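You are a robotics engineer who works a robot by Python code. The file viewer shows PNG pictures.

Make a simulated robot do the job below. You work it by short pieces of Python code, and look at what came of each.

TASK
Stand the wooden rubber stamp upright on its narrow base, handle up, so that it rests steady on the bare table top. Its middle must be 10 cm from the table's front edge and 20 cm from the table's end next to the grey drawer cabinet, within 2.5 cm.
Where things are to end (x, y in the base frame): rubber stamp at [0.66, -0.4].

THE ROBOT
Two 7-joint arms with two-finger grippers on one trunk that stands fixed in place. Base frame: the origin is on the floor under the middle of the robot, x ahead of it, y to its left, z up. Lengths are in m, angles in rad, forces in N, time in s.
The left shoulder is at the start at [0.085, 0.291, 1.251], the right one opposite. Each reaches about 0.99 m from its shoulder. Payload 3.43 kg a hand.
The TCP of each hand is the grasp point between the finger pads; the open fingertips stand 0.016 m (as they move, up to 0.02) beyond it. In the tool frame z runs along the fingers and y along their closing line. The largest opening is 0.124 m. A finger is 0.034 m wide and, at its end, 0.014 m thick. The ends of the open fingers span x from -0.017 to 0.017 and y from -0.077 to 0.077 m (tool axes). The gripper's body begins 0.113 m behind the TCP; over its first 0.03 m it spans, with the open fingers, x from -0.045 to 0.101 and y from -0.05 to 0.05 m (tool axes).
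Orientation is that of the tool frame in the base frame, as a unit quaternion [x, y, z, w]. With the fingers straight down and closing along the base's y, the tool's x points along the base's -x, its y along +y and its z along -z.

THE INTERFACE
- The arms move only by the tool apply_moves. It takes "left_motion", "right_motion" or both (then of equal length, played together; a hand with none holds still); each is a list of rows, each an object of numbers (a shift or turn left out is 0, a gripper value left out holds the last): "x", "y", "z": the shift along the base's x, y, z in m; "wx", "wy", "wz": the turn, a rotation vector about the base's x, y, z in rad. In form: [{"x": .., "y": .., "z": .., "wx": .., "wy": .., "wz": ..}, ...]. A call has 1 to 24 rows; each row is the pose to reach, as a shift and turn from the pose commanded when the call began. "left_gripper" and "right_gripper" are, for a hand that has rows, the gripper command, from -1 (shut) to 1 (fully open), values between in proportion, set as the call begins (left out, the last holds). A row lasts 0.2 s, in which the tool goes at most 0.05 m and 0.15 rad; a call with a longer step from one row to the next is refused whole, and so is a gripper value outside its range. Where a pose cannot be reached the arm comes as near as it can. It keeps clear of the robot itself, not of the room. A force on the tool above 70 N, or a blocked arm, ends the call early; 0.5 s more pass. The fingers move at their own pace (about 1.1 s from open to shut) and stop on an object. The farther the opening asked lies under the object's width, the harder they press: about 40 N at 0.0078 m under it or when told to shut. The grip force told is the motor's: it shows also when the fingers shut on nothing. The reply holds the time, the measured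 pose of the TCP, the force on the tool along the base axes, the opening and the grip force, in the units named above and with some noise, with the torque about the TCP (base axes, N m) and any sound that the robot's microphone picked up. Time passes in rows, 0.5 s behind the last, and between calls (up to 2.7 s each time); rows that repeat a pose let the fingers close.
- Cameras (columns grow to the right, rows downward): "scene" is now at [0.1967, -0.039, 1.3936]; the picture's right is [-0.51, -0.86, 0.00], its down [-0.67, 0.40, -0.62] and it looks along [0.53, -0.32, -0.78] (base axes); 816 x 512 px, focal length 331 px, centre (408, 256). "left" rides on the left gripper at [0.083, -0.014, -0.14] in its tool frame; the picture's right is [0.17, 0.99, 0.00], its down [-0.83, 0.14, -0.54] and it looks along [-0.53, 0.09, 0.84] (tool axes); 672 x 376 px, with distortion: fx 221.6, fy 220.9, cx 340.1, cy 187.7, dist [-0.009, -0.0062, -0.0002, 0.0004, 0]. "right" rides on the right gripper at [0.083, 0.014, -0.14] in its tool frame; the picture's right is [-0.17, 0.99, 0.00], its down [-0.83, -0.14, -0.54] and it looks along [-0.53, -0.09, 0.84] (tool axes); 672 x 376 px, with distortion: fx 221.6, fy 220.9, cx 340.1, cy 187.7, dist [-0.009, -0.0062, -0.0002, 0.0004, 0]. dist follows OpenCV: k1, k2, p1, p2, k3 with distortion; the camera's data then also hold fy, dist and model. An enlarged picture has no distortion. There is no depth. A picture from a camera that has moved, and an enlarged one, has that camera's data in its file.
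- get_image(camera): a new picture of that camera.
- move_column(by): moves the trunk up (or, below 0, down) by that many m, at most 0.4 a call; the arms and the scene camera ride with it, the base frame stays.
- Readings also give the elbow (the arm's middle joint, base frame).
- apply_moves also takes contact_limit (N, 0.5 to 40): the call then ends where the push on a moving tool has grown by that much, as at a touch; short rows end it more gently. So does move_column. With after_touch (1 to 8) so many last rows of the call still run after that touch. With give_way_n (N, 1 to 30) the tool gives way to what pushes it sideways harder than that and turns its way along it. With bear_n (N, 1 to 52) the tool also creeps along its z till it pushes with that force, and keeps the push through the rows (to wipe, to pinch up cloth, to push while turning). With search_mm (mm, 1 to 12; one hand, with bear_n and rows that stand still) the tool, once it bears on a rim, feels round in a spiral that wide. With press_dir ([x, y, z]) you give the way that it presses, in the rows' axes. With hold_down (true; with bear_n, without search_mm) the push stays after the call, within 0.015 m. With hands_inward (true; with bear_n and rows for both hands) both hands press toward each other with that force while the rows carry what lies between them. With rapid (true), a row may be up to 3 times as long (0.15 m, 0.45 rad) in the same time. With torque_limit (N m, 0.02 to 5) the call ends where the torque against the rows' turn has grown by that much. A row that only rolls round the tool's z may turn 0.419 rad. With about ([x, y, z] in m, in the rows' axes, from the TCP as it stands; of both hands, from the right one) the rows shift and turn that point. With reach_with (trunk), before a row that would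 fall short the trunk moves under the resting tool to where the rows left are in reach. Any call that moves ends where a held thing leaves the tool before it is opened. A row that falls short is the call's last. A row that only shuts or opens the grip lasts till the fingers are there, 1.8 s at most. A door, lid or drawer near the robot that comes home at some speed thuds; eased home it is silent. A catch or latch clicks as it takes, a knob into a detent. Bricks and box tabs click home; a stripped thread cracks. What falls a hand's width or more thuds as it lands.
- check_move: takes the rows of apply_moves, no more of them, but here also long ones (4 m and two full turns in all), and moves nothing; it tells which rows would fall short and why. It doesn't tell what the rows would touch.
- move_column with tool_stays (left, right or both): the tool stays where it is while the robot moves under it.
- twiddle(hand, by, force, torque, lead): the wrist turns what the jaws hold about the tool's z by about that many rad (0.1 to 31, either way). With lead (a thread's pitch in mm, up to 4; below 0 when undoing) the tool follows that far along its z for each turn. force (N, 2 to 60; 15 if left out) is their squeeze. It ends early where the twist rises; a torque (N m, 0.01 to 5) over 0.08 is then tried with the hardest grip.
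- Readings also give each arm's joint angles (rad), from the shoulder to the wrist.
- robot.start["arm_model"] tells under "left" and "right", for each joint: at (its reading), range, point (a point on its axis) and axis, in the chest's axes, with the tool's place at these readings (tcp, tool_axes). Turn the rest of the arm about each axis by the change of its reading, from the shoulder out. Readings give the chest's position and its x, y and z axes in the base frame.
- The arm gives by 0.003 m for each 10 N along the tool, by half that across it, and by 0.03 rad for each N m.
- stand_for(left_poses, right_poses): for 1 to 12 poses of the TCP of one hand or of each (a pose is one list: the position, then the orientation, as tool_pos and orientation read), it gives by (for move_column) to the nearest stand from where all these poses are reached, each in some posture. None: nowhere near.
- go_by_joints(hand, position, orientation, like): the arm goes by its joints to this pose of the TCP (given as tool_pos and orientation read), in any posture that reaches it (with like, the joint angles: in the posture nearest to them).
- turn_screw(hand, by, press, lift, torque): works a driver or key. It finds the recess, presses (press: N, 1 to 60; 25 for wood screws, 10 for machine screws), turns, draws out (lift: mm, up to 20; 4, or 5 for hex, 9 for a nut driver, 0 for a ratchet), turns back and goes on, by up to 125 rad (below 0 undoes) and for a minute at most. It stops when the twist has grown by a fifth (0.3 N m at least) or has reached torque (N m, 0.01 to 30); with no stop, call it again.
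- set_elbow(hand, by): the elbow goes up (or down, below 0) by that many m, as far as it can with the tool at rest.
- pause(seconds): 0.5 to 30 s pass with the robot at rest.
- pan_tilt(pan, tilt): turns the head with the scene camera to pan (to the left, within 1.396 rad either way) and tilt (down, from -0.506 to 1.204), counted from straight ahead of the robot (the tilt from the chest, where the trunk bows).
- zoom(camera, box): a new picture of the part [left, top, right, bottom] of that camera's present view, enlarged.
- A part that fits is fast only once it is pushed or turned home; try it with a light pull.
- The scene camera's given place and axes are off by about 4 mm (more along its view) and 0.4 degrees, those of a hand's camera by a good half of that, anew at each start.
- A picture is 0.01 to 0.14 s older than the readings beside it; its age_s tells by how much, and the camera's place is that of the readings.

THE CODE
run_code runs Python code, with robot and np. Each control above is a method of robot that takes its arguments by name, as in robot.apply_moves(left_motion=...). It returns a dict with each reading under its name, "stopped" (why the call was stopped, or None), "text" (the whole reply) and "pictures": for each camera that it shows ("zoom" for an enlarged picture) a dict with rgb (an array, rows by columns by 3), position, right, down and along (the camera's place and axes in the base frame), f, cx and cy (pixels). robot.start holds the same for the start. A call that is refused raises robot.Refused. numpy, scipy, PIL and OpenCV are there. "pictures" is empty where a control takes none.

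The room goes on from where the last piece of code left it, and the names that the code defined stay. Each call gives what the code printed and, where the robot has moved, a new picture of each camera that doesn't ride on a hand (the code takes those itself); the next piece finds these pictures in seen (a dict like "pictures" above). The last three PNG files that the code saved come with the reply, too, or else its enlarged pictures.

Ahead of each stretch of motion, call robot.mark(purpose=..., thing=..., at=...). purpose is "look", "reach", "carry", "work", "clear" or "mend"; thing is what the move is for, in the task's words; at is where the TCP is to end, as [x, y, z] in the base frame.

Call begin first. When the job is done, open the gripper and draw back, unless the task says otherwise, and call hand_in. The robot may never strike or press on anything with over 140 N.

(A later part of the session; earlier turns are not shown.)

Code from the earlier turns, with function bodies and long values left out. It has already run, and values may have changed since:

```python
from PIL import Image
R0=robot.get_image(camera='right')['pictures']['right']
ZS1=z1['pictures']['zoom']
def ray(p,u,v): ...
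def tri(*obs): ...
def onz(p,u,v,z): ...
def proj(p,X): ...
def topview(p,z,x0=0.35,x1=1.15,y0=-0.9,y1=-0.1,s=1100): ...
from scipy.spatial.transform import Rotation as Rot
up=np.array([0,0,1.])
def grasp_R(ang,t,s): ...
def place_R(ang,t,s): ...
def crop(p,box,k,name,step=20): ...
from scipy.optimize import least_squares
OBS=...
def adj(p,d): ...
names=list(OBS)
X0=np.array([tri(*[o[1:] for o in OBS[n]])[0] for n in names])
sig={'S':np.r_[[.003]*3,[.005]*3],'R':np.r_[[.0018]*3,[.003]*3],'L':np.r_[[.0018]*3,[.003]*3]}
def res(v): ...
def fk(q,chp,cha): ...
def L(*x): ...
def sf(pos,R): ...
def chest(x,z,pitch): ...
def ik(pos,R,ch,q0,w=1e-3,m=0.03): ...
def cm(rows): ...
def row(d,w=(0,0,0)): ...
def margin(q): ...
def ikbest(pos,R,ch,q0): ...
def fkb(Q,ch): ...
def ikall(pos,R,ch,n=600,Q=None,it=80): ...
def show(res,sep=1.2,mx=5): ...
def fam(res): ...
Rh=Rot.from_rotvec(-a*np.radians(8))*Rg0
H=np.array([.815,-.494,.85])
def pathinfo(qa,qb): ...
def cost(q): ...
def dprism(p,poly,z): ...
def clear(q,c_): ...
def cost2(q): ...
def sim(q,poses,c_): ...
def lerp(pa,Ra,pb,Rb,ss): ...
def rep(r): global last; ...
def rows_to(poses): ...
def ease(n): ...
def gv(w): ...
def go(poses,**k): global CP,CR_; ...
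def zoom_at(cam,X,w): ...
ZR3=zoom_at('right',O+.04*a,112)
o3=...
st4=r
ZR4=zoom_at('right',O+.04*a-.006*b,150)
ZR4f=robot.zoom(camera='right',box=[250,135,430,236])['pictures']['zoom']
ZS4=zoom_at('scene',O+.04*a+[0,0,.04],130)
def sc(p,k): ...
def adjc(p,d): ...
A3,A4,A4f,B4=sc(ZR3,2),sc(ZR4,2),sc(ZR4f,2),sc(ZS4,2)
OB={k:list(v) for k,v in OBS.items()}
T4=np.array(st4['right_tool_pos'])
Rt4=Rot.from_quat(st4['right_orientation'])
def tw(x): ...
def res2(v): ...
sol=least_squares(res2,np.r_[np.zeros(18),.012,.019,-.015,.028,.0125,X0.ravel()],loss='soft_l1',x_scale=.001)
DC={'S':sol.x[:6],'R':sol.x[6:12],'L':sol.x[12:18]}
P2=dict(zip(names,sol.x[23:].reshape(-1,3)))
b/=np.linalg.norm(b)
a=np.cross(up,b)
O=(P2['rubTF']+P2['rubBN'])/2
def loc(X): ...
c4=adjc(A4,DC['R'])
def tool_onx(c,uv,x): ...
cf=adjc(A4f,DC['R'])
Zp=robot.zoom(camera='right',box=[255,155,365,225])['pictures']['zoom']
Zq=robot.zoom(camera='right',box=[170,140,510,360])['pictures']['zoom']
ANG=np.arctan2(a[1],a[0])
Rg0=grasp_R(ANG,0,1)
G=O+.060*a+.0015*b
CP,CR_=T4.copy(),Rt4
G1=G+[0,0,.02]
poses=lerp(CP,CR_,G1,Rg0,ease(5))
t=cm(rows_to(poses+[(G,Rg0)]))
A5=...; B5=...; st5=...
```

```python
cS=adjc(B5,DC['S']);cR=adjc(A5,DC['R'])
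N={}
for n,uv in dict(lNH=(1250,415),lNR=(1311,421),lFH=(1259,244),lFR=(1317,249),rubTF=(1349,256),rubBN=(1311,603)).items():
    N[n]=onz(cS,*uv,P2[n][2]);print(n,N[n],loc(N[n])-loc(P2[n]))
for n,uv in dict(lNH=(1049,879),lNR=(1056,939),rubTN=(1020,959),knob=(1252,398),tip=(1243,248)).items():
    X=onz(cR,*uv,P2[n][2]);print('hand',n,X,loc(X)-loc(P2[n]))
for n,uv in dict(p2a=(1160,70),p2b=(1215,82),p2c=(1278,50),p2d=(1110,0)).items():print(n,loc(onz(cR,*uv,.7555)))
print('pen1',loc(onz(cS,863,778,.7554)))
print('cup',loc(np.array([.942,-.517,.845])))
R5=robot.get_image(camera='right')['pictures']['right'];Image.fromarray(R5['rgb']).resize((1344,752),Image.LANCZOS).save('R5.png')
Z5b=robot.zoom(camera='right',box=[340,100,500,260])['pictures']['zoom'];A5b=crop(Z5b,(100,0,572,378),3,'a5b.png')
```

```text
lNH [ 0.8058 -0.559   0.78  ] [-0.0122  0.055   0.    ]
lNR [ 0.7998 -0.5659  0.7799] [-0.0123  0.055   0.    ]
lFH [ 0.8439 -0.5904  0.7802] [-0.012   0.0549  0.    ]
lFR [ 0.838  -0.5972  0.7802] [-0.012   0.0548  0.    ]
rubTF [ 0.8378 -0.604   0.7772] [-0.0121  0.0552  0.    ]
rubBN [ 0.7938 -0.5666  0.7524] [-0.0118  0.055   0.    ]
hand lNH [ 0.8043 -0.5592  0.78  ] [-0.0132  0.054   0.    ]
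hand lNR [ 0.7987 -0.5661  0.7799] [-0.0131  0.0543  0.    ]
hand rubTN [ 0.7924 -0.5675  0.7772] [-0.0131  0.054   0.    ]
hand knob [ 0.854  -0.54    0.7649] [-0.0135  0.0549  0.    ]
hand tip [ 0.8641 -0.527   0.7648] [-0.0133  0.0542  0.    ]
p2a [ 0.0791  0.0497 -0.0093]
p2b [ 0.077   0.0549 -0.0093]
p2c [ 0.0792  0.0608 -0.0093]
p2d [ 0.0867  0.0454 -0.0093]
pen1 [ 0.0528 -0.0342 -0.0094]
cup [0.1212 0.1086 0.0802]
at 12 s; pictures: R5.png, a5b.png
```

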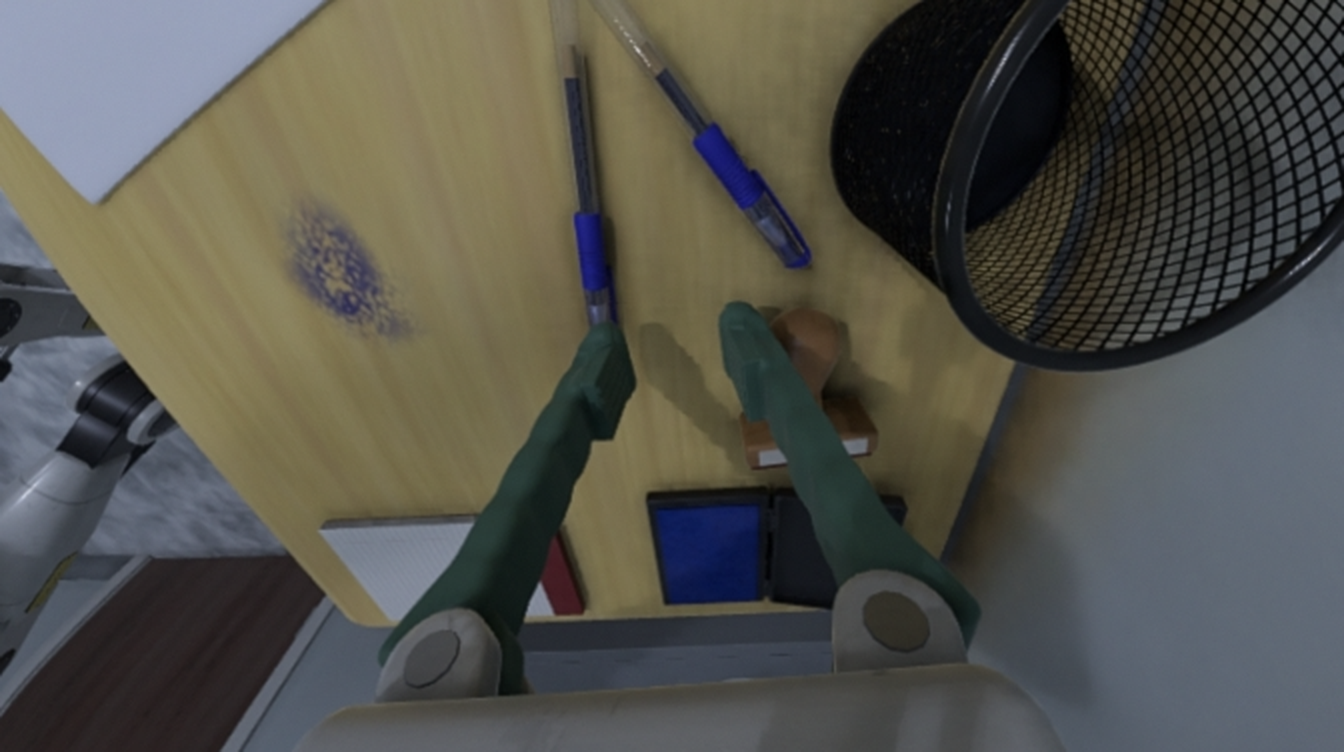

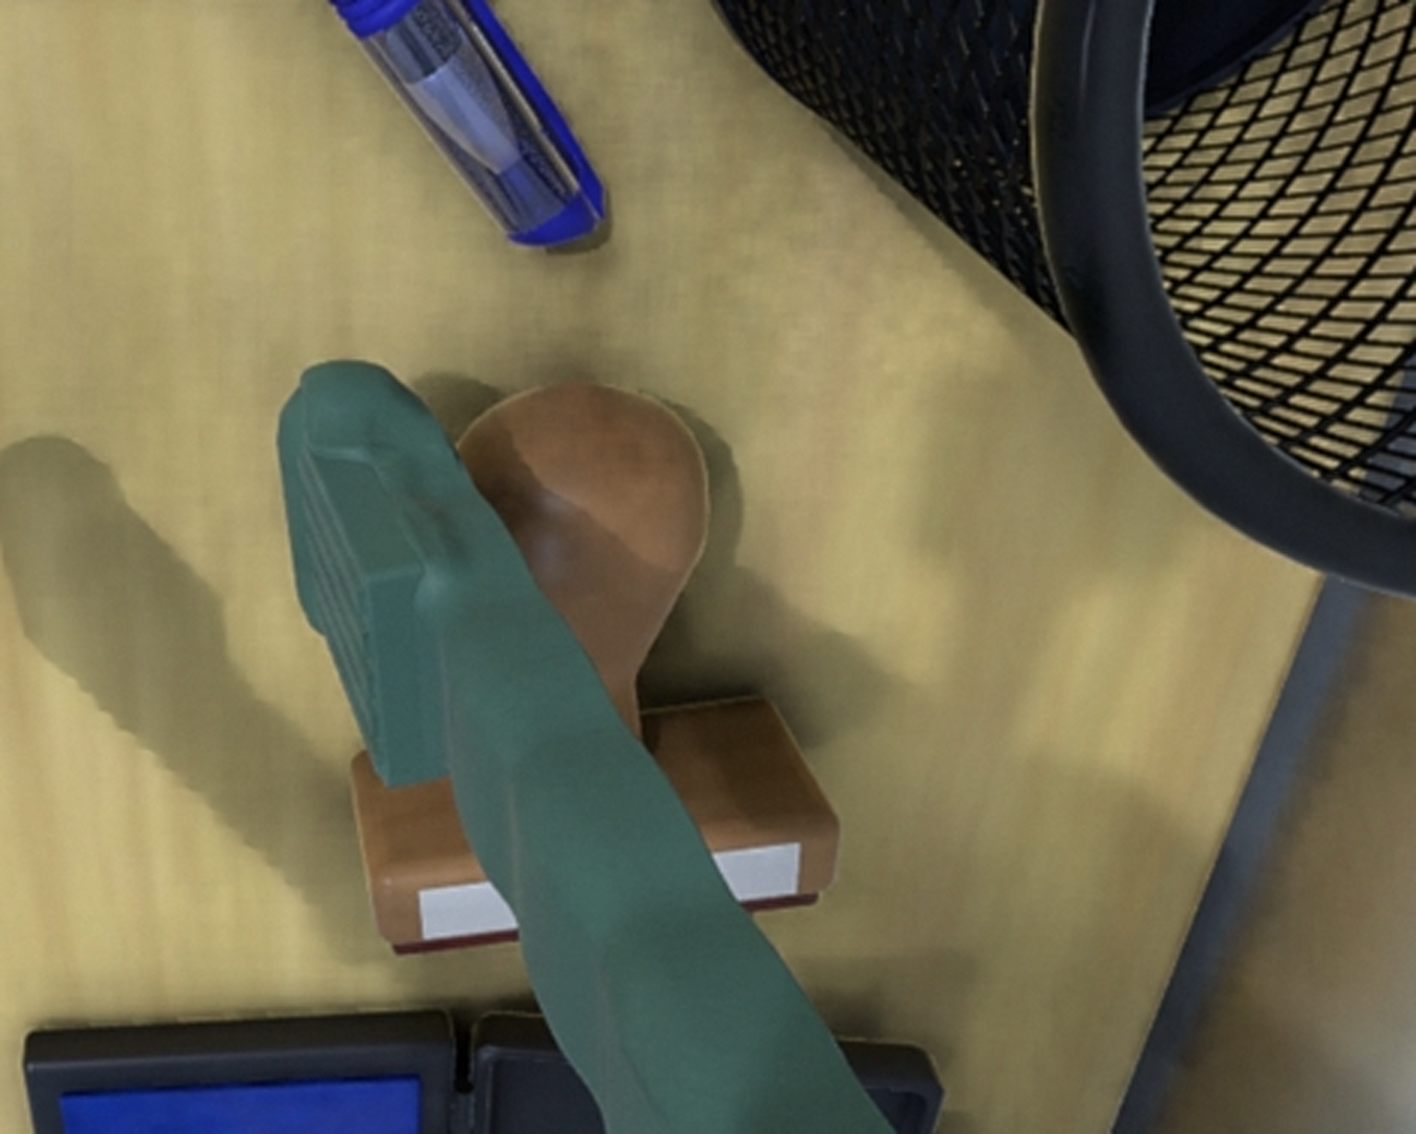

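```python
O0=O.copy();O=O0-.0128*a+.0545*b;K=O+.0608*a+.0007*b;print(K)
cR5=adjc(R5,DC['R'])
pts=[(935,230),(945,150),(980,65),(965,325),(1015,360),(1080,371),(1170,357),(1260,312),(1335,245)]
for z in(.845,.85):
    Xs=np.array([loc(onz(cR5,u/2,v/2,z))[:2] for u,v in pts])
    s=least_squares(lambda c:np.linalg.norm(Xs-c[:2],axis=1)-c[2],[.13,.05,.046]);print(z,s.x)
# commanded pose: the column move had kept its own aim
CP=G1+(H-T4);CR_=Rg0*Rt4.inv()*Rh;print(CP,CR_.as_quat(),st5['right_tool_pos'])
for rr in(8,9,10,11,12,13):
    Rg=Rot.from_rotvec(-a*np.radians(rr))*Rg0;zt=Rg.apply([0,0,1]);G=K-.001*a-.0112*zt;Gp=G-.032*zt
    print(rr,cm(rows_to([(CP+[0,0,.012],CR_),(Gp,Rg),(G,Rg)])))
```

```text
[ 0.8542 -0.5392  0.7648]
0.845 [0.1337 0.0554 0.0472]
0.85 [0.1351 0.0502 0.0446]
[ 0.8205 -0.4956  0.7936] [0.9062 0.4228 0.0005 0.0012] [0.8196, -0.495, 0.7926]
8 right hand would fall short: row 3 (row 3: the arm is stretched; short by 0.019 m and 0.0 rad; the last pose is in reach with the trunk moved by -0.05 m; with reach_with the robot looks for a place from which the rows are in reach)
9 every row is in reach
10 every row is in reach
11 every row is in reach
12 every row is in reach
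13 every row is in reach
at 12 s; pictures: scene
```

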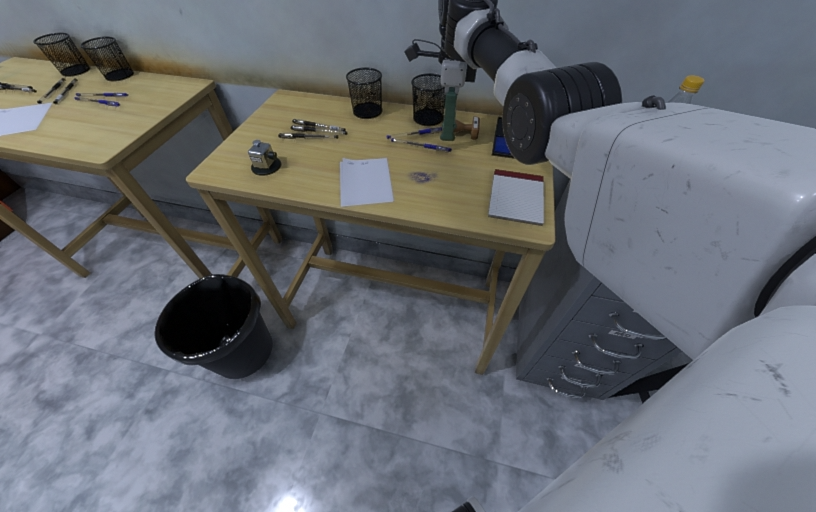

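```python
Rg=Rot.from_rotvec(-a*np.radians(11))*Rg0;zt=Rg.apply([0,0,1]);G=K-.001*a-.0112*zt;Gp=G-.026*zt
ss=np.array([.04,.25,.55,.85,1,1]);dz=[.013,.018,.016,.011,.005,0]
poses=[(p+[0,0,d],R) for (p,R),d in zip(lerp(CP,CR_,Gp,Rg,ss),dz)]
t=cm(rows_to(poses+[(G,Rg)]));print(t,[p for p,_ in poses])
if t.startswith('every'):
    robot.mark(purpose='reach',thing='rubber stamp',at=L(Gp))
    r=go(poses,right_gripper=gv(.040));st6=r
    Z6=robot.zoom(camera='right',box=[255,125,425,255])['pictures']['zoom'];A6=crop(Z6,(100,0,572,378),3,'a6.png')
    ZS6=zoom_at('scene',G,100);B6=crop(ZS6,(0,0,816,512),2,'b6.png')
    print(Gp,(Rot.from_quat(r['right_orientation'])*Rg.inv()).as_rotvec())
    print(proj(adjc(A6,DC['R']),K))
```

```text
every row is in reach [array([ 0.8216, -0.4972,  0.8069]), array([ 0.8274, -0.5056,  0.8135]), array([ 0.8357, -0.5175,  0.8138]), array([ 0.8439, -0.5295,  0.8112]), array([ 0.8481, -0.5355,  0.8063]), array([ 0.8481, -0.5355,  0.8013])]
{'stopped': None, 'time_s': 13.5, 'left_tool_pos': [0.3996, 0.3703, 1.075], 'right_tool_pos': [0.849, -0.5366, 0.8016], 'right_orientation': [0.901, 0.422, 0.041, 0.088], 'right_force': [0.2, 0.2, -0.5], 'right_wrist_torque': [-0.01, 0.0, 0.02], 'right_gripper_width': 0.0404, 'right_finger_force': 0.1, 'right_joint angles': [1.911, 0.286, 0.005, 0.534, 0.199, -1.609, 1.803], 'right_elbow': [0.4757, -0.3987, 0.9987], "right joints allow a turn about the tool's z of": [1.571, -5.411], 'chest position': [0.1006, -0.0012, 1.0998]}
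["right joints allow a turn about the tool's z of: [1.571, -5.411]", 'trunk travel left (down, up): [-0.237, 0.354]', 'chest axes: [[0.7815, 0.0, -0.6239], [0.0, 1.0, 0.0001], [0.6239, -0.0001, 0.7815]]', 'head pan, tilt: [-0.538, 0.901]']
[ 0.8481 -0.5355  0.8013] [-0.0019 -0.0017 -0.0019]
[682.3922 326.492 ]
at 13 s; pictures: scene, a6.png, b6.png
```

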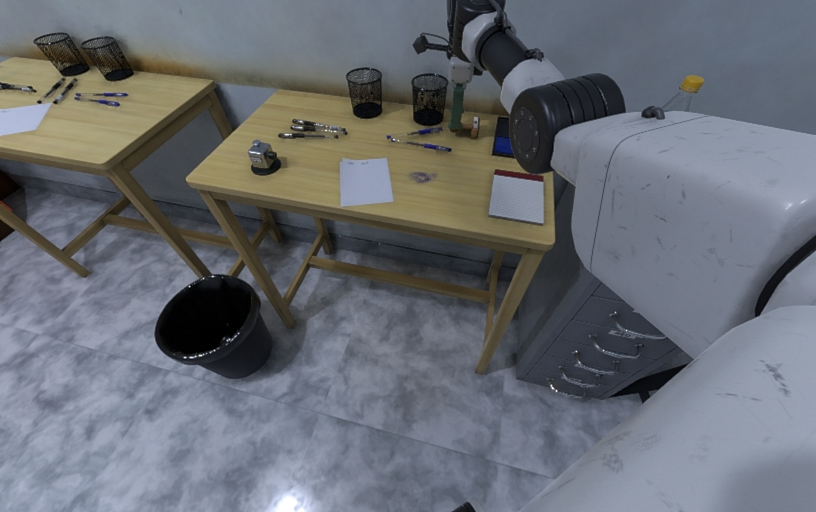

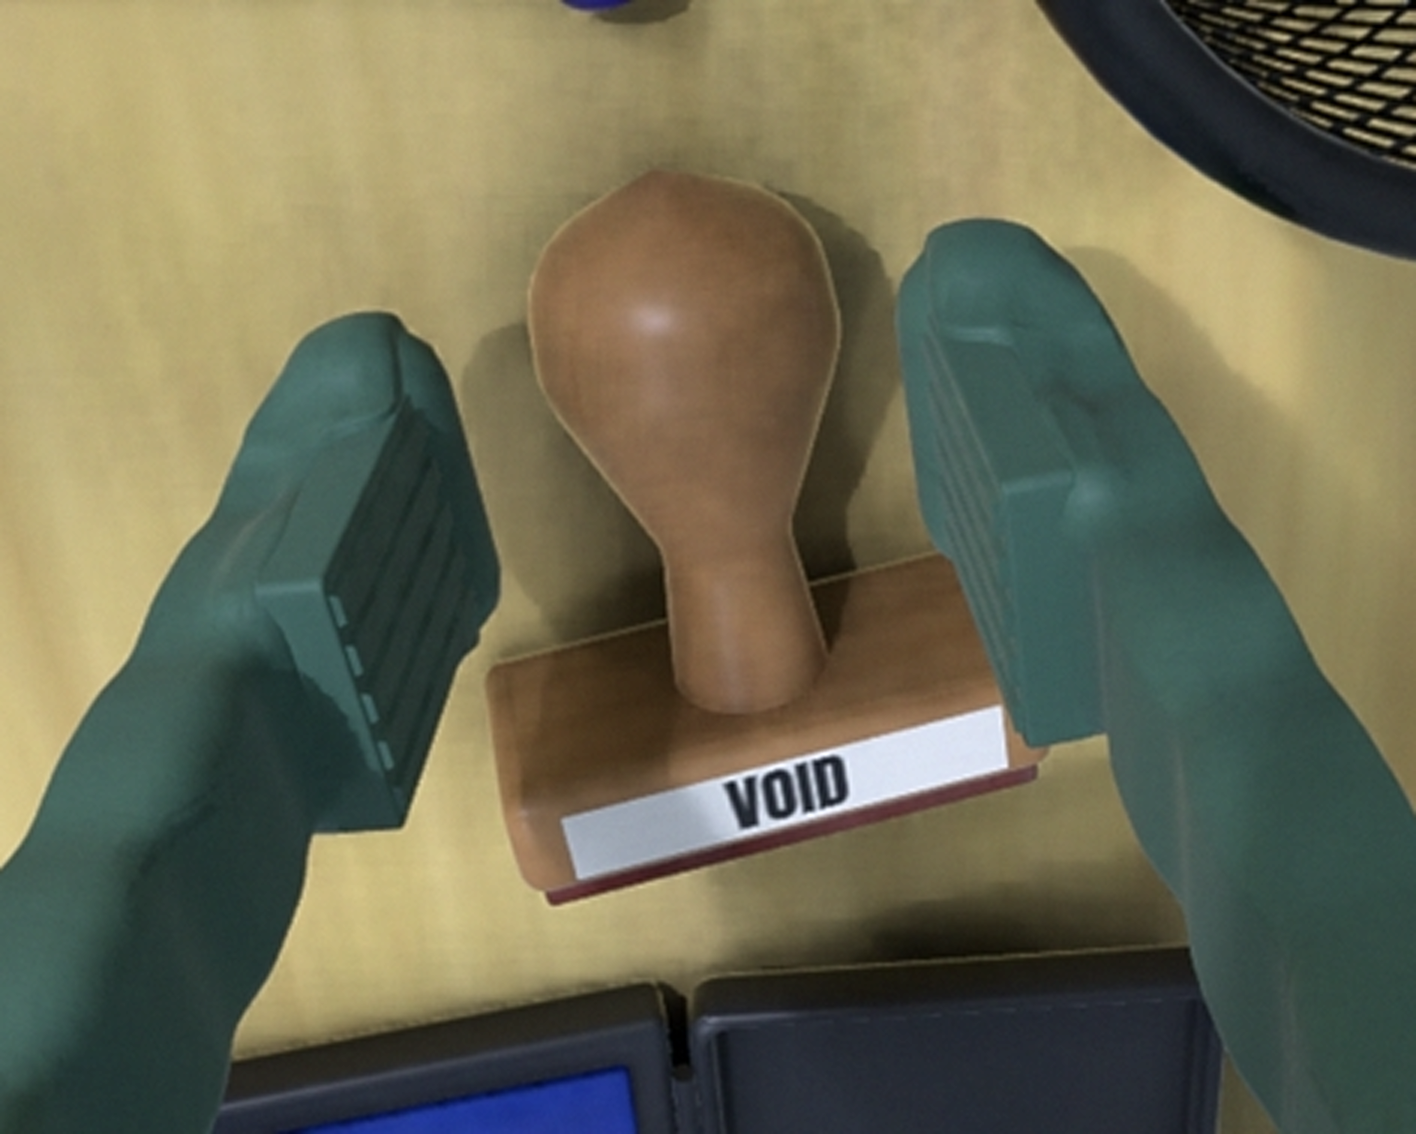

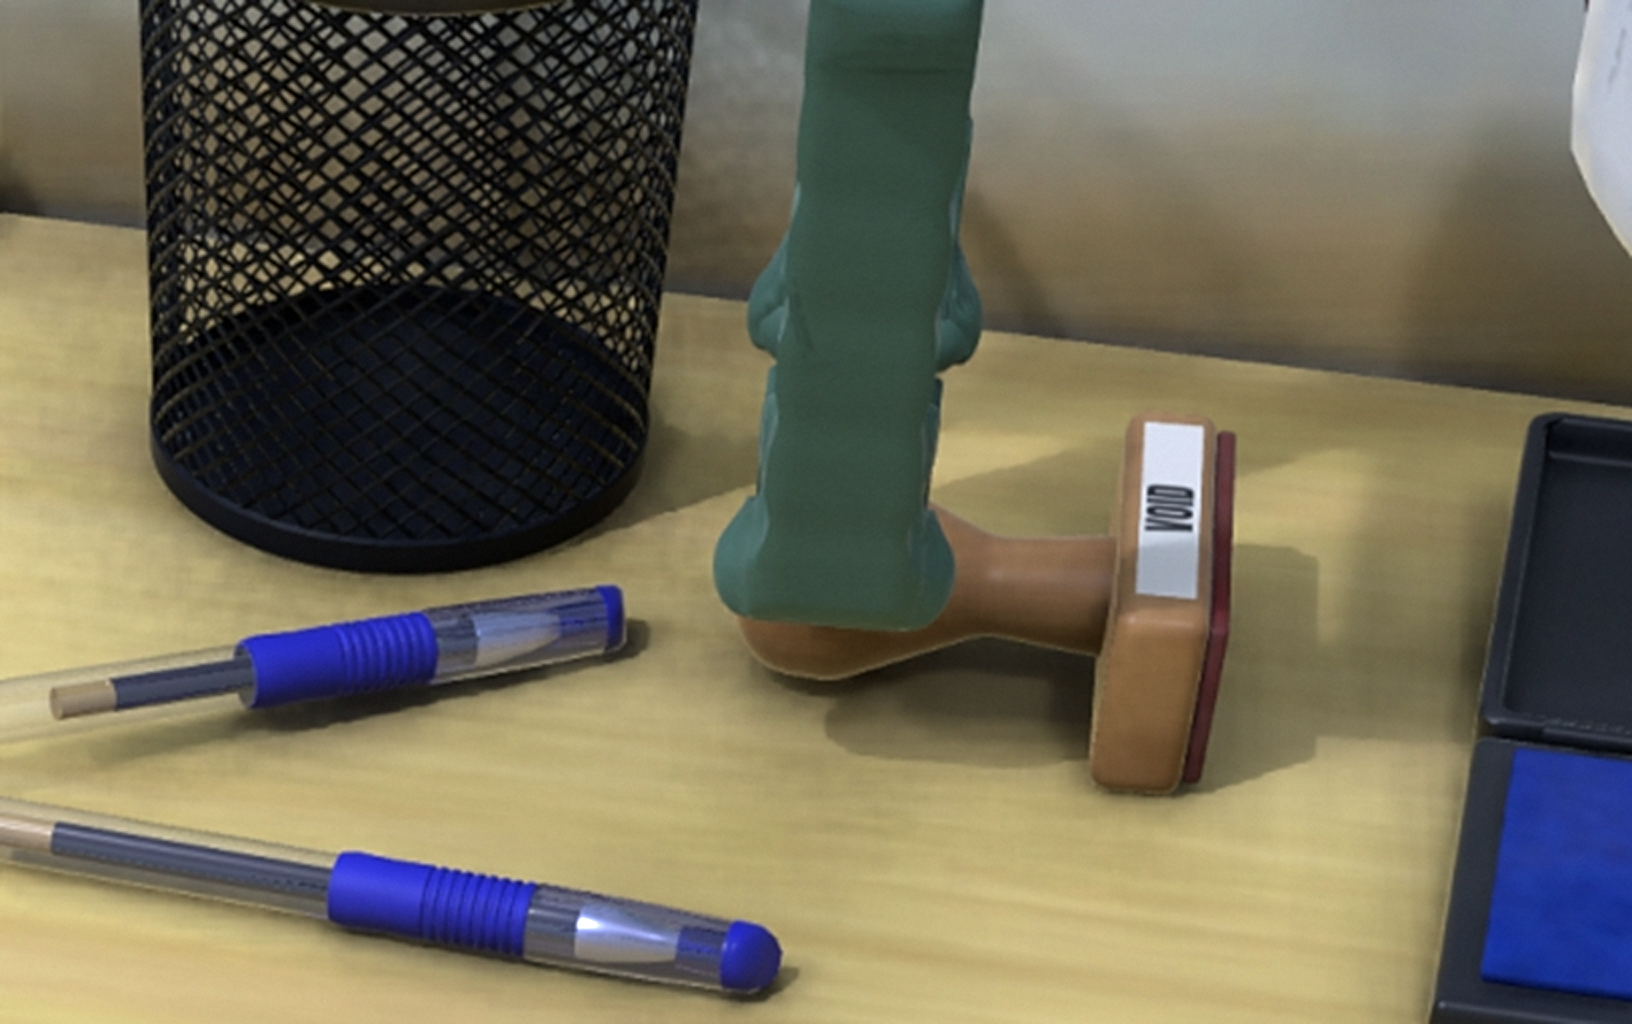

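```python
Gc=G-.0009*b
robot.mark(purpose='reach',thing='rubber stamp',at=L(G))
r=go(lerp(CP,CR_,Gc,Rg,np.linspace(0,1,7)[1:]),contact_limit=5);st7=r
Z7=robot.zoom(camera='right',box=[255,125,425,255])['pictures']['zoom'];A7=crop(Z7,(100,0,572,378),3,'a7.png')
ZS7=zoom_at('scene',G,100);B7=crop(ZS7,(0,0,816,512),2,'b7.png')
Rt=Rot.from_quat(r['right_orientation'])
print(G,Rt.inv().apply(K-r['right_tool_pos']),proj(adjc(A7,DC['R']),K))
```

```text
{'stopped': None, 'time_s': 15.0, 'left_tool_pos': [0.3997, 0.3703, 1.0749], 'right_tool_pos': [0.851, -0.5381, 0.7753], 'right_orientation': [0.901, 0.422, 0.041, 0.088], 'right_force': [-0.6, -0.8, 0.1], 'right_wrist_torque': [0.02, 0.02, 0.04], 'right_gripper_width': 0.0404, 'right_finger_force': 0.0, 'right_joint angles': [1.927, 0.283, 0.017, 0.431, 0.183, -1.52, 1.813], 'right_elbow': [0.4766, -0.3984, 1.0015], "right joints allow a turn about the tool's z of": [1.396, -5.411], 'chest position': [0.1006, -0.0011, 1.0998]}
["right joints allow a turn about the tool's z of: [1.396, -5.411]", 'trunk travel left (down, up): [-0.237, 0.354]', 'chest axes: [[0.7815, 0.0, -0.6239], [0.0, 1.0, 0.0], [0.6239, 0.0, 0.7815]]', 'head pan, tilt: [-0.538, 0.901]']
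[ 0.8519 -0.5386  0.7758] [0.0012 0.0011 0.0109] [682.1063 444.5773]
at 15 s; pictures: scene, a7.png, b7.png
```

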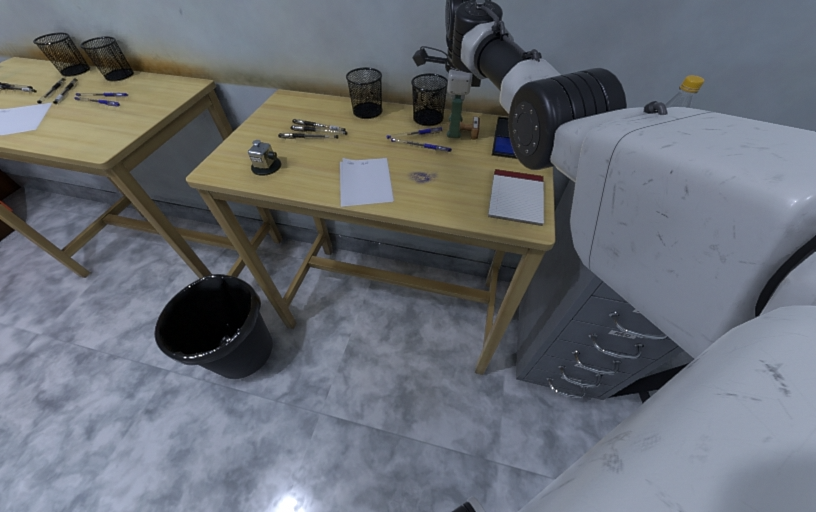

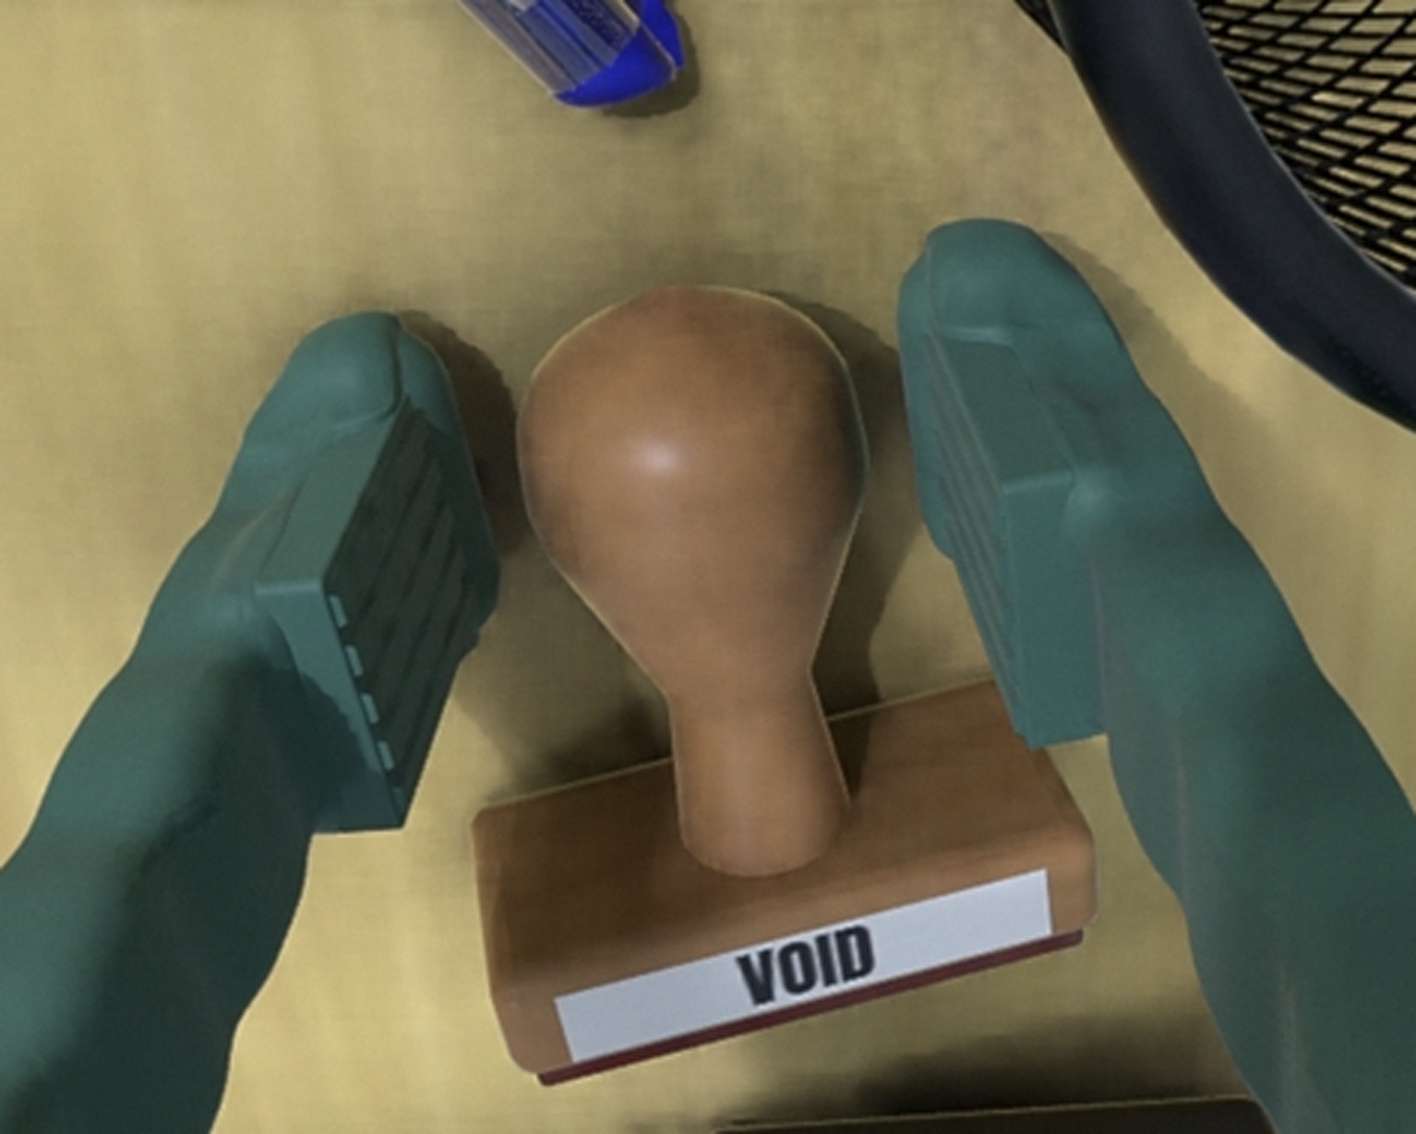

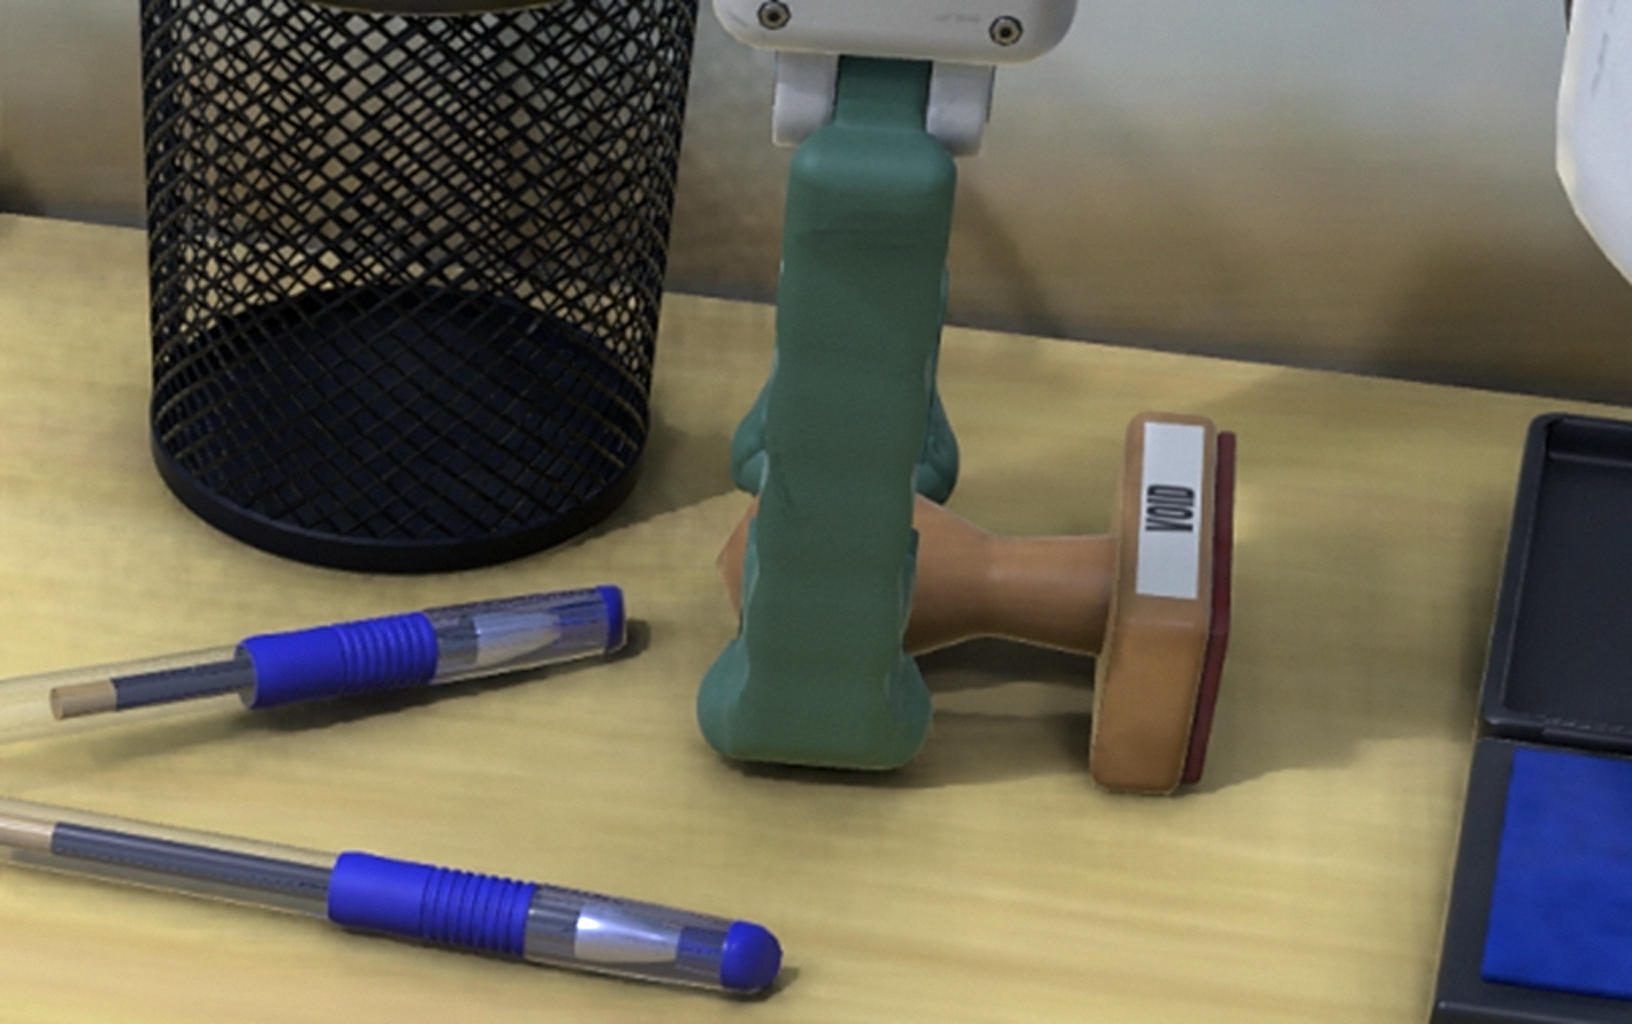

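```python
robot.mark(purpose='reach',thing='rubber stamp',at=L(G))
r=go([(CP,CR_)],right_gripper=gv(.023));st8=r
Z8=robot.zoom(camera='right',box=[255,125,425,255])['pictures']['zoom'];A8=crop(Z8,(100,0,572,378),3,'a8.png')
chn=(np.array(r['chest position']),np.array(r['chest axes']))
ZT=.7497
def carry(yaw,hz=.02,n=20):
    Rp=place_R(np.radians(yaw),0,1)
    Pp=np.array([.66,-.40,ZT+.0598])-.011*Rp.apply([0,0,1])
    c=[CP,CP+[0,0,.07]-.005*b,CP+[-.06,.02,.075],Pp+[0.01,-.01,.06],Pp+[0,0,hz]]
    from math import comb
    out=[]
    for s in ease(n):
        p=sum(comb(4,i)*s**i*(1-s)**(4-i)*c[i] for i in range(5))
        u=np.clip((s-.08)/.92,0,1)
        out.append((p,Rot.from_rotvec((Rp*CR_.inv()).as_rotvec()*u)*CR_))
    return out,Pp,Rp
for yaw in(-30,-40,-50):
    poses,Pp,Rp=carry(yaw)
    print(yaw,cm(rows_to(poses+[(Pp,Rp),(Pp-.06*Rp.apply([0,0,1])+[0,0,.03],Rp)])))
    sim(np.array(r['right_joint angles']),poses[1::2]+[(Pp,Rp)],chn)
```

```text
{'stopped': None, 'time_s': 16.2, 'left_tool_pos': [0.3996, 0.3704, 1.075], 'right_tool_pos': [0.8513, -0.5381, 0.7755], 'right_orientation': [0.901, 0.422, 0.042, 0.087], 'right_force': [-0.8, 0.8, 0.3], 'right_mean force': [-0.14, -0.02, 0.23], 'right_wrist_torque': [0.0, 0.0, -0.01], 'right_gripper_width': 0.0313, 'right_finger_force': 31.2, 'right_joint angles': [1.927, 0.283, 0.019, 0.431, 0.183, -1.518, 1.813], 'right_elbow': [0.4766, -0.3984, 1.0015], "right joints allow a turn about the tool's z of": [1.396, -5.411], 'chest position': [0.1005, -0.0011, 1.0998]}
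["right joints allow a turn about the tool's z of: [1.396, -5.411]", 'trunk travel left (down, up): [-0.237, 0.354]', 'chest axes: [[0.7815, 0.0, -0.6239], [0.0, 1.0, 0.0], [0.6239, 0.0, 0.7815]]', 'head pan, tilt: [-0.538, 0.901]']
-30 every row is in reach
[ 0.849 -0.537  0.792] [ 1.91  0.28  0.01  0.51  0.2  -1.58  1.8 ] 0.0 [ 0.48 -0.4   1.  ] (np.float64(0.189), np.float64(0.308))
[ 0.841 -0.533  0.81 ] [ 1.75  0.28  0.08  0.86  0.28 -1.68  1.8 ] 0.0 [ 0.46 -0.4   0.94] (np.float64(0.197), np.float64(0.26))
[ 0.826 -0.525  0.827] [ 1.59  0.24  0.16  1.2   0.37 -1.71  1.83] 0.0 [ 0.43 -0.39  0.89] (np.float64(0.154), np.float64(0.222))
[ 0.801 -0.51   0.84 ] [ 1.43  0.18  0.22  1.52  0.47 -1.67  1.88] 0.0 [ 0.4  -0.37  0.83] (np.float64(0.134), np.float64(0.208))
[ 0.768 -0.487  0.848] [ 1.27  0.08  0.25  1.8   0.56 -1.56  1.94] 0.0 [ 0.36 -0.33  0.79] (np.float64(0.142), np.float64(0.226))
[ 0.731 -0.46   0.852] [ 1.11 -0.09  0.29  2.03  0.59 -1.36  1.97] 0.0 [ 0.31 -0.27  0.75] (np.float64(0.173), np.float64(0.269))
[ 0.697 -0.434  0.852] [ 0.93 -0.27  0.32  2.18  0.36 -1.08  2.23] 0.0 [ 0.24 -0.2   0.73] (np.float64(0.154), np.float64(0.285))
[ 0.671 -0.412  0.847] [ 0.76 -0.36  0.26  2.23  0.29 -0.77  2.41] 0.0 [ 0.18 -0.16  0.73] (np.float64(0.129), np.float64(0.28))
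[ 0.656 -0.399  0.838] [ 0.65 -0.37  0.16  2.2   0.33 -0.49  2.55] 0.0 [ 0.14 -0.16  0.73] (np.float64(0.111), np.float64(0.283))
[ 0.65  -0.394  0.83 ] [ 0.6  -0.37  0.11  2.13  0.37 -0.29  2.65] 0.0 [ 0.12 -0.16  0.73] (np.float64(0.098), np.float64(0.287))
[ 0.65  -0.394  0.81 ] [ 0.58 -0.36  0.12  2.09  0.35 -0.24  2.69] 0.0 [ 0.11 -0.16  0.72] (np.float64(0.083), np.float64(0.282))
-40 every row is in reach
[ 0.849 -0.537  0.792] [ 1.91  0.28  0.01  0.51  0.2  -1.58  1.8 ] 0.0 [ 0.48 -0.4   1.  ] (np.float64(0.189), np.float64(0.308))
[ 0.841 -0.533  0.81 ] [ 1.75  0.28  0.06  0.87  0.29 -1.68  1.81] 0.0 [ 0.46 -0.4   0.94] (np.float64(0.195), np.float64(0.258))
[ 0.826 -0.525  0.827] [ 1.58  0.25  0.12  1.22  0.39 -1.7   1.86] 0.0 [ 0.43 -0.39  0.88] (np.float64(0.151), np.float64(0.217))
[ 0.801 -0.509  0.84 ] [ 1.41  0.21  0.13  1.53  0.51 -1.65  1.95] 0.0 [ 0.39 -0.38  0.83] (np.float64(0.13), np.float64(0.197))
[ 0.768 -0.487  0.848] [ 1.23  0.18  0.09  1.81  0.64 -1.53  2.07] 0.0 [ 0.34 -0.37  0.78] (np.float64(0.134), np.float64(0.199))
[ 0.731 -0.46   0.852] [ 1.06  0.22 -0.09  2.01  0.91 -1.33  2.19] 0.0 [ 0.29 -0.37  0.75] (np.float64(0.153), np.float64(0.202))
[ 0.697 -0.433  0.852] [ 0.93  0.11 -0.18  2.13  1.08 -1.01  2.19] 0.0 [ 0.24 -0.33  0.72] (np.float64(0.152), np.float64(0.258))
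[ 0.672 -0.411  0.847] [ 0.82  0.05 -0.28  2.15  1.1  -0.68  2.37] 0.0 [ 0.2  -0.3   0.71] (np.float64(0.129), np.float64(0.3))
[ 0.657 -0.398  0.838] [ 0.76  0.01 -0.35  2.09  1.12 -0.42  2.54] 0.0 [ 0.18 -0.29  0.71] (np.float64(0.113), np.float64(0.308))
[ 0.652 -0.393  0.83 ] [ 0.74 -0.02 -0.37  2.01  1.13 -0.24  2.69] 0.0 [ 0.17 -0.27  0.71] (np.float64(0.101), np.float64(0.314))
[ 0.652 -0.393  0.81 ] [ 0.72 -0.01 -0.38  1.97  1.12 -0.21  2.75] 0.0 [ 0.16 -0.28  0.7 ] (np.float64(0.086), np.float64(0.309))
-50 every row is in reach
[ 0.849 -0.537  0.792] [ 1.91  0.28  0.01  0.51  0.2  -1.58  1.8 ] 0.0 [ 0.48 -0.4   1.  ] (np.float64(0.189), np.float64(0.308))
[ 0.841 -0.533  0.81 ] [ 1.74  0.28  0.05  0.88  0.3  -1.68  1.82] 0.0 [ 0.46 -0.4   0.94] (np.float64(0.193), np.float64(0.256))
[ 0.826 -0.525  0.827] [ 1.57  0.26  0.07  1.23  0.42 -1.69  1.9 ] 0.0 [ 0.43 -0.39  0.88] (np.float64(0.148), np.float64(0.213))
[ 0.801 -0.509  0.84 ] [ 1.39  0.26  0.04  1.54  0.55 -1.63  2.02] 0.0 [ 0.39 -0.39  0.83] (np.float64(0.127), np.float64(0.184))
[ 0.768 -0.486  0.848] [ 1.22  0.32 -0.11  1.8   0.74 -1.52  2.23] 0.0 [ 0.33 -0.41  0.79] (np.float64(0.124), np.float64(0.161))
[ 0.732 -0.459  0.852] [ 1.24  0.68 -0.7   1.97  1.18 -1.45  2.63] 0.0 [ 0.3  -0.52  0.84] (np.float64(0.133), np.float64(0.119))
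[ 0.698 -0.432  0.852] [ 1.03  0.15 -0.36  2.05  1.44 -0.89  2.06] 0.0 [ 0.28 -0.34  0.74] (np.float64(0.15), np.float64(0.241))
[ 0.673 -0.41   0.847] [ 0.94  0.1  -0.46  2.04  1.44 -0.57  2.3 ] 0.0 [ 0.25 -0.31  0.72] (np.float64(0.128), np.float64(0.278))
[ 0.658 -0.397  0.838] [ 0.9   0.04 -0.51  1.96  1.44 -0.33  2.51] 0.0 [ 0.23 -0.29  0.72] (np.float64(0.113), np.float64(0.306))
[ 0.653 -0.392  0.83 ] [ 0.89 -0.01 -0.51  1.86  1.44 -0.17  2.68] 0.0 [ 0.23 -0.27  0.72] (np.float64(0.101), np.float64(0.325))
[ 0.653 -0.392  0.81 ] [ 0.87 -0.01 -0.51  1.81  1.42 -0.16  2.74] 0.0 [ 0.22 -0.27  0.72] (np.float64(0.086), np.float64(0.326))
at 16 s; pictures: scene, a8.png
```

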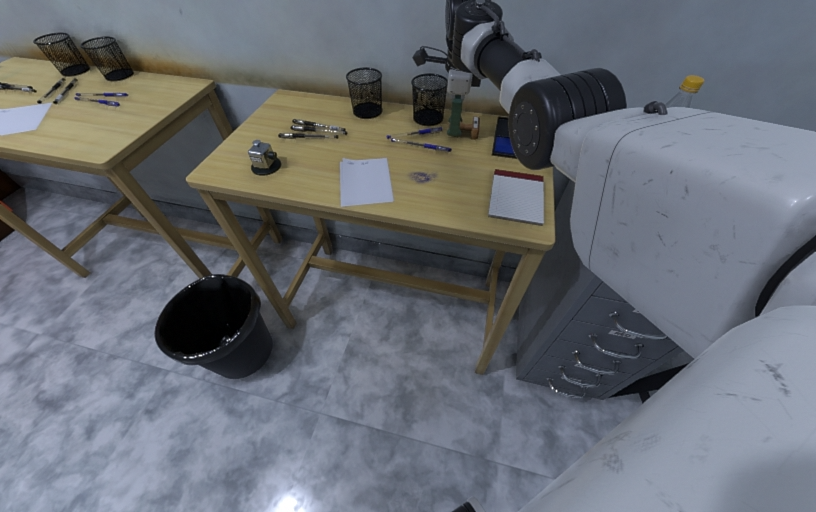

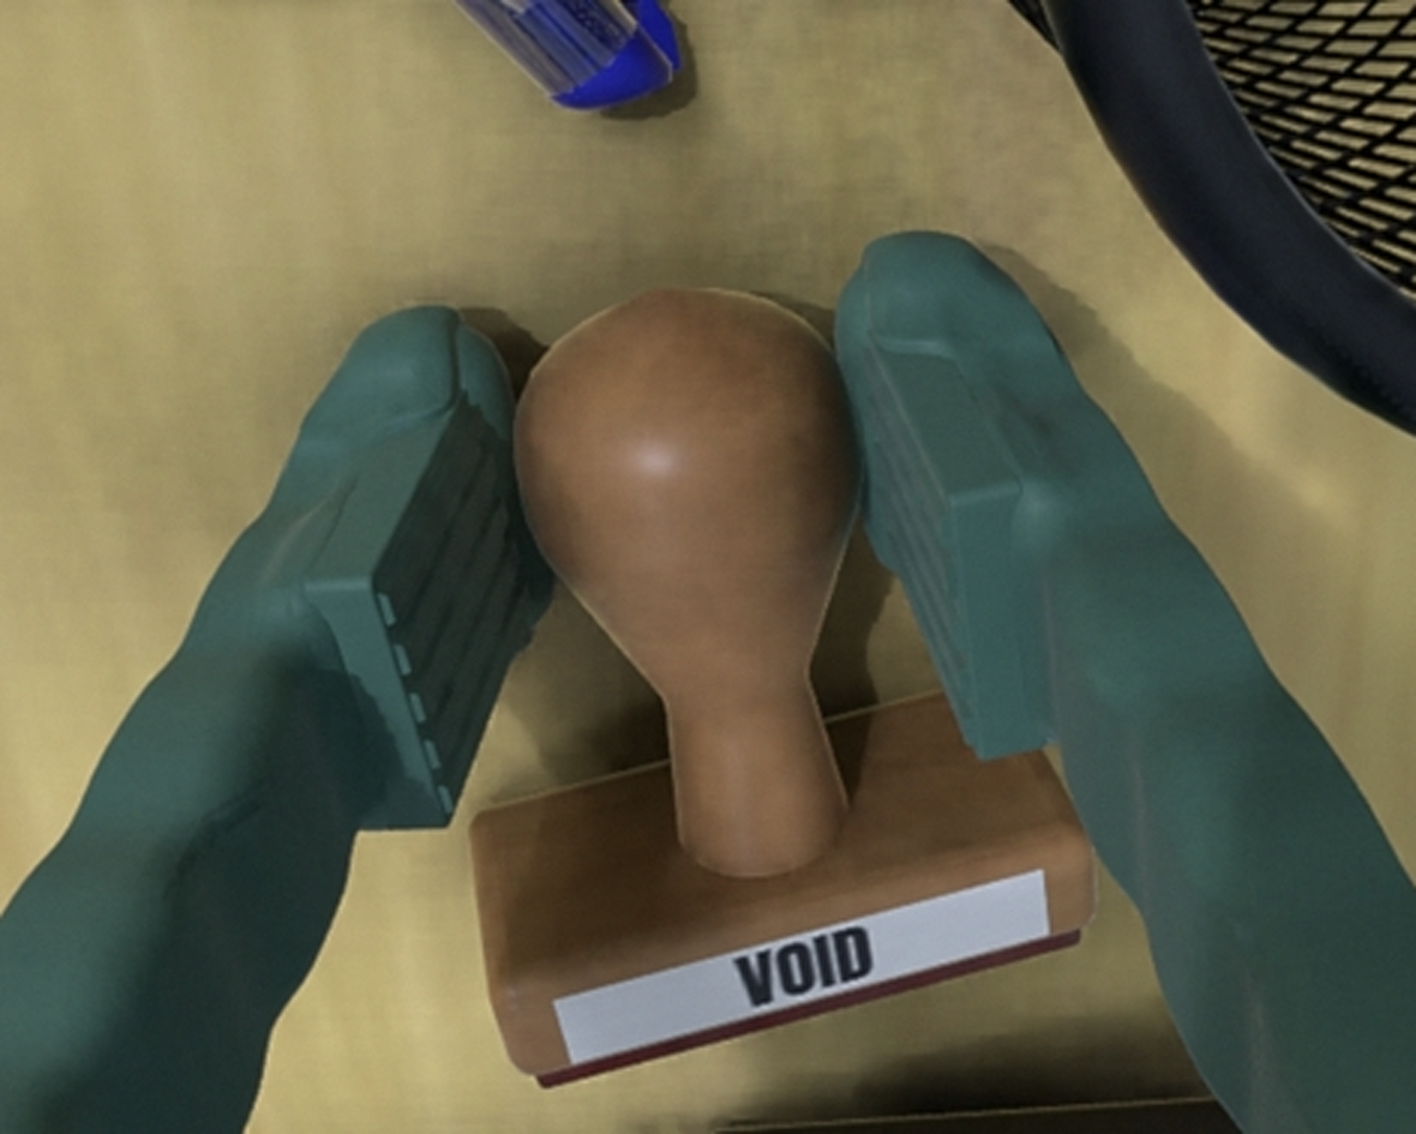

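```python
from math import comb
def carry(yaw,hz=.02,n=20):
    Rp=place_R(np.radians(yaw),0,1)
    Pp=np.array([.66,-.40,ZT+.0598])-.011*Rp.apply([0,0,1])
    c=[CP,CP+[0,0,.08]-.008*b,CP+[-.06,.04,.09],Pp+[0.02,0,.08],Pp+[0,0,hz]]
    out=[]
    for s in ease(n):
        p=sum(comb(4,i)*s**i*(1-s)**(4-i)*c[i] for i in range(5))
        u=np.clip((s-.08)/.88,0,1)
        out.append((p,Rot.from_rotvec((Rp*CR_.inv()).as_rotvec()*u)*CR_))
    return out,Pp,Rp
poses,Pp,Rp=carry(-32)
print(cm(rows_to(poses+[(Pp,Rp),(Pp-.08*Rp.apply([0,0,1])+[0,0,.06],Rp)])))
cup=O0+.134*a+.053*b
for p,R in poses[::2]+[(Pp,Rp)]:
    Q,m,el=fam(ikall(p,R,chn,n=300))
    cl=np.array([clear(q,chn) for q in Q])
    fing=np.array([p+R.apply([x,y*(.03-.25*z),z]) for x in(-.017,.017) for y in(-1,-.5,.5,1) for z in(.02,-.02,-.06,-.11)])
    dc=np.hypot(np.maximum(np.linalg.norm(fing[:,:2]-cup[:2],axis=1)-.048,0),np.maximum(fing[:,2]-.85,0)).min()
    print(p,len(Q),m.max().round(2),cl.min(0),cl.max(0),'cup',dc.round(3),'base z',(p+R.apply([-.06,0,.011]))[2].round(3))
# table edges with the refined scene camera
S1=adjc(ZS1,DC['S'])
f1,f2,r1,r2=[onz(S1,*uv,ZT)[:2] for uv in((0,357),(625,480),(653,455),(671,125))]
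def dl(p,u,v):d=(v-u)/np.linalg.norm(v-u);w=p-u;return abs(w[0]*d[1]-w[1]*d[0])
print(dl(np.array([.66,-.4]),f1,f2),dl(np.array([.66,-.4]),r1,r2))
```

```text
every row is in reach
[ 0.8503 -0.5373  0.7846] 77 0.45 [0.182 0.302] [0.182 0.375] cup 0.023 base z 0.774
[ 0.8454 -0.5338  0.8052] 81 0.45 [0.202 0.277] [0.202 0.394] cup 0.023 base z 0.792
[ 0.8341 -0.5256  0.826 ] 120 0.37 [0.168 0.232] [0.216 0.384] cup 0.023 base z 0.804
[ 0.8143 -0.5109  0.8437] 105 0.31 [0.14  0.211] [0.221 0.369] cup 0.029 base z 0.812
[ 0.7861 -0.4895  0.8568] 122 0.39 [0.135 0.183] [0.215 0.351] cup 0.049 base z 0.815
[ 0.752  -0.4634  0.8644] 125 0.52 [0.122 0.127] [0.199 0.332] cup 0.083 base z 0.814
[ 0.7169 -0.4367  0.8657] 143 0.39 [0.144 0.134] [0.174 0.309] cup 0.123 base z 0.809
[ 0.6865 -0.4145  0.8605] 78 0.34 [0.145 0.128] [0.145 0.297] cup 0.157 base z 0.801
[ 0.665  -0.4003  0.8496] 99 0.35 [0.12  0.149] [0.12  0.296] cup 0.18 base z 0.789
[ 0.6534 -0.3947  0.836 ] 44 0.28 [0.103 0.212] [0.103 0.295] cup 0.192 base z 0.776
[ 0.6507 -0.3942  0.8095] 59 0.24 [0.084 0.213] [0.084 0.287] cup 0.195 base z 0.75
0.10222311537325274 0.2047321895648425
at 16 s; pictures: scene
```

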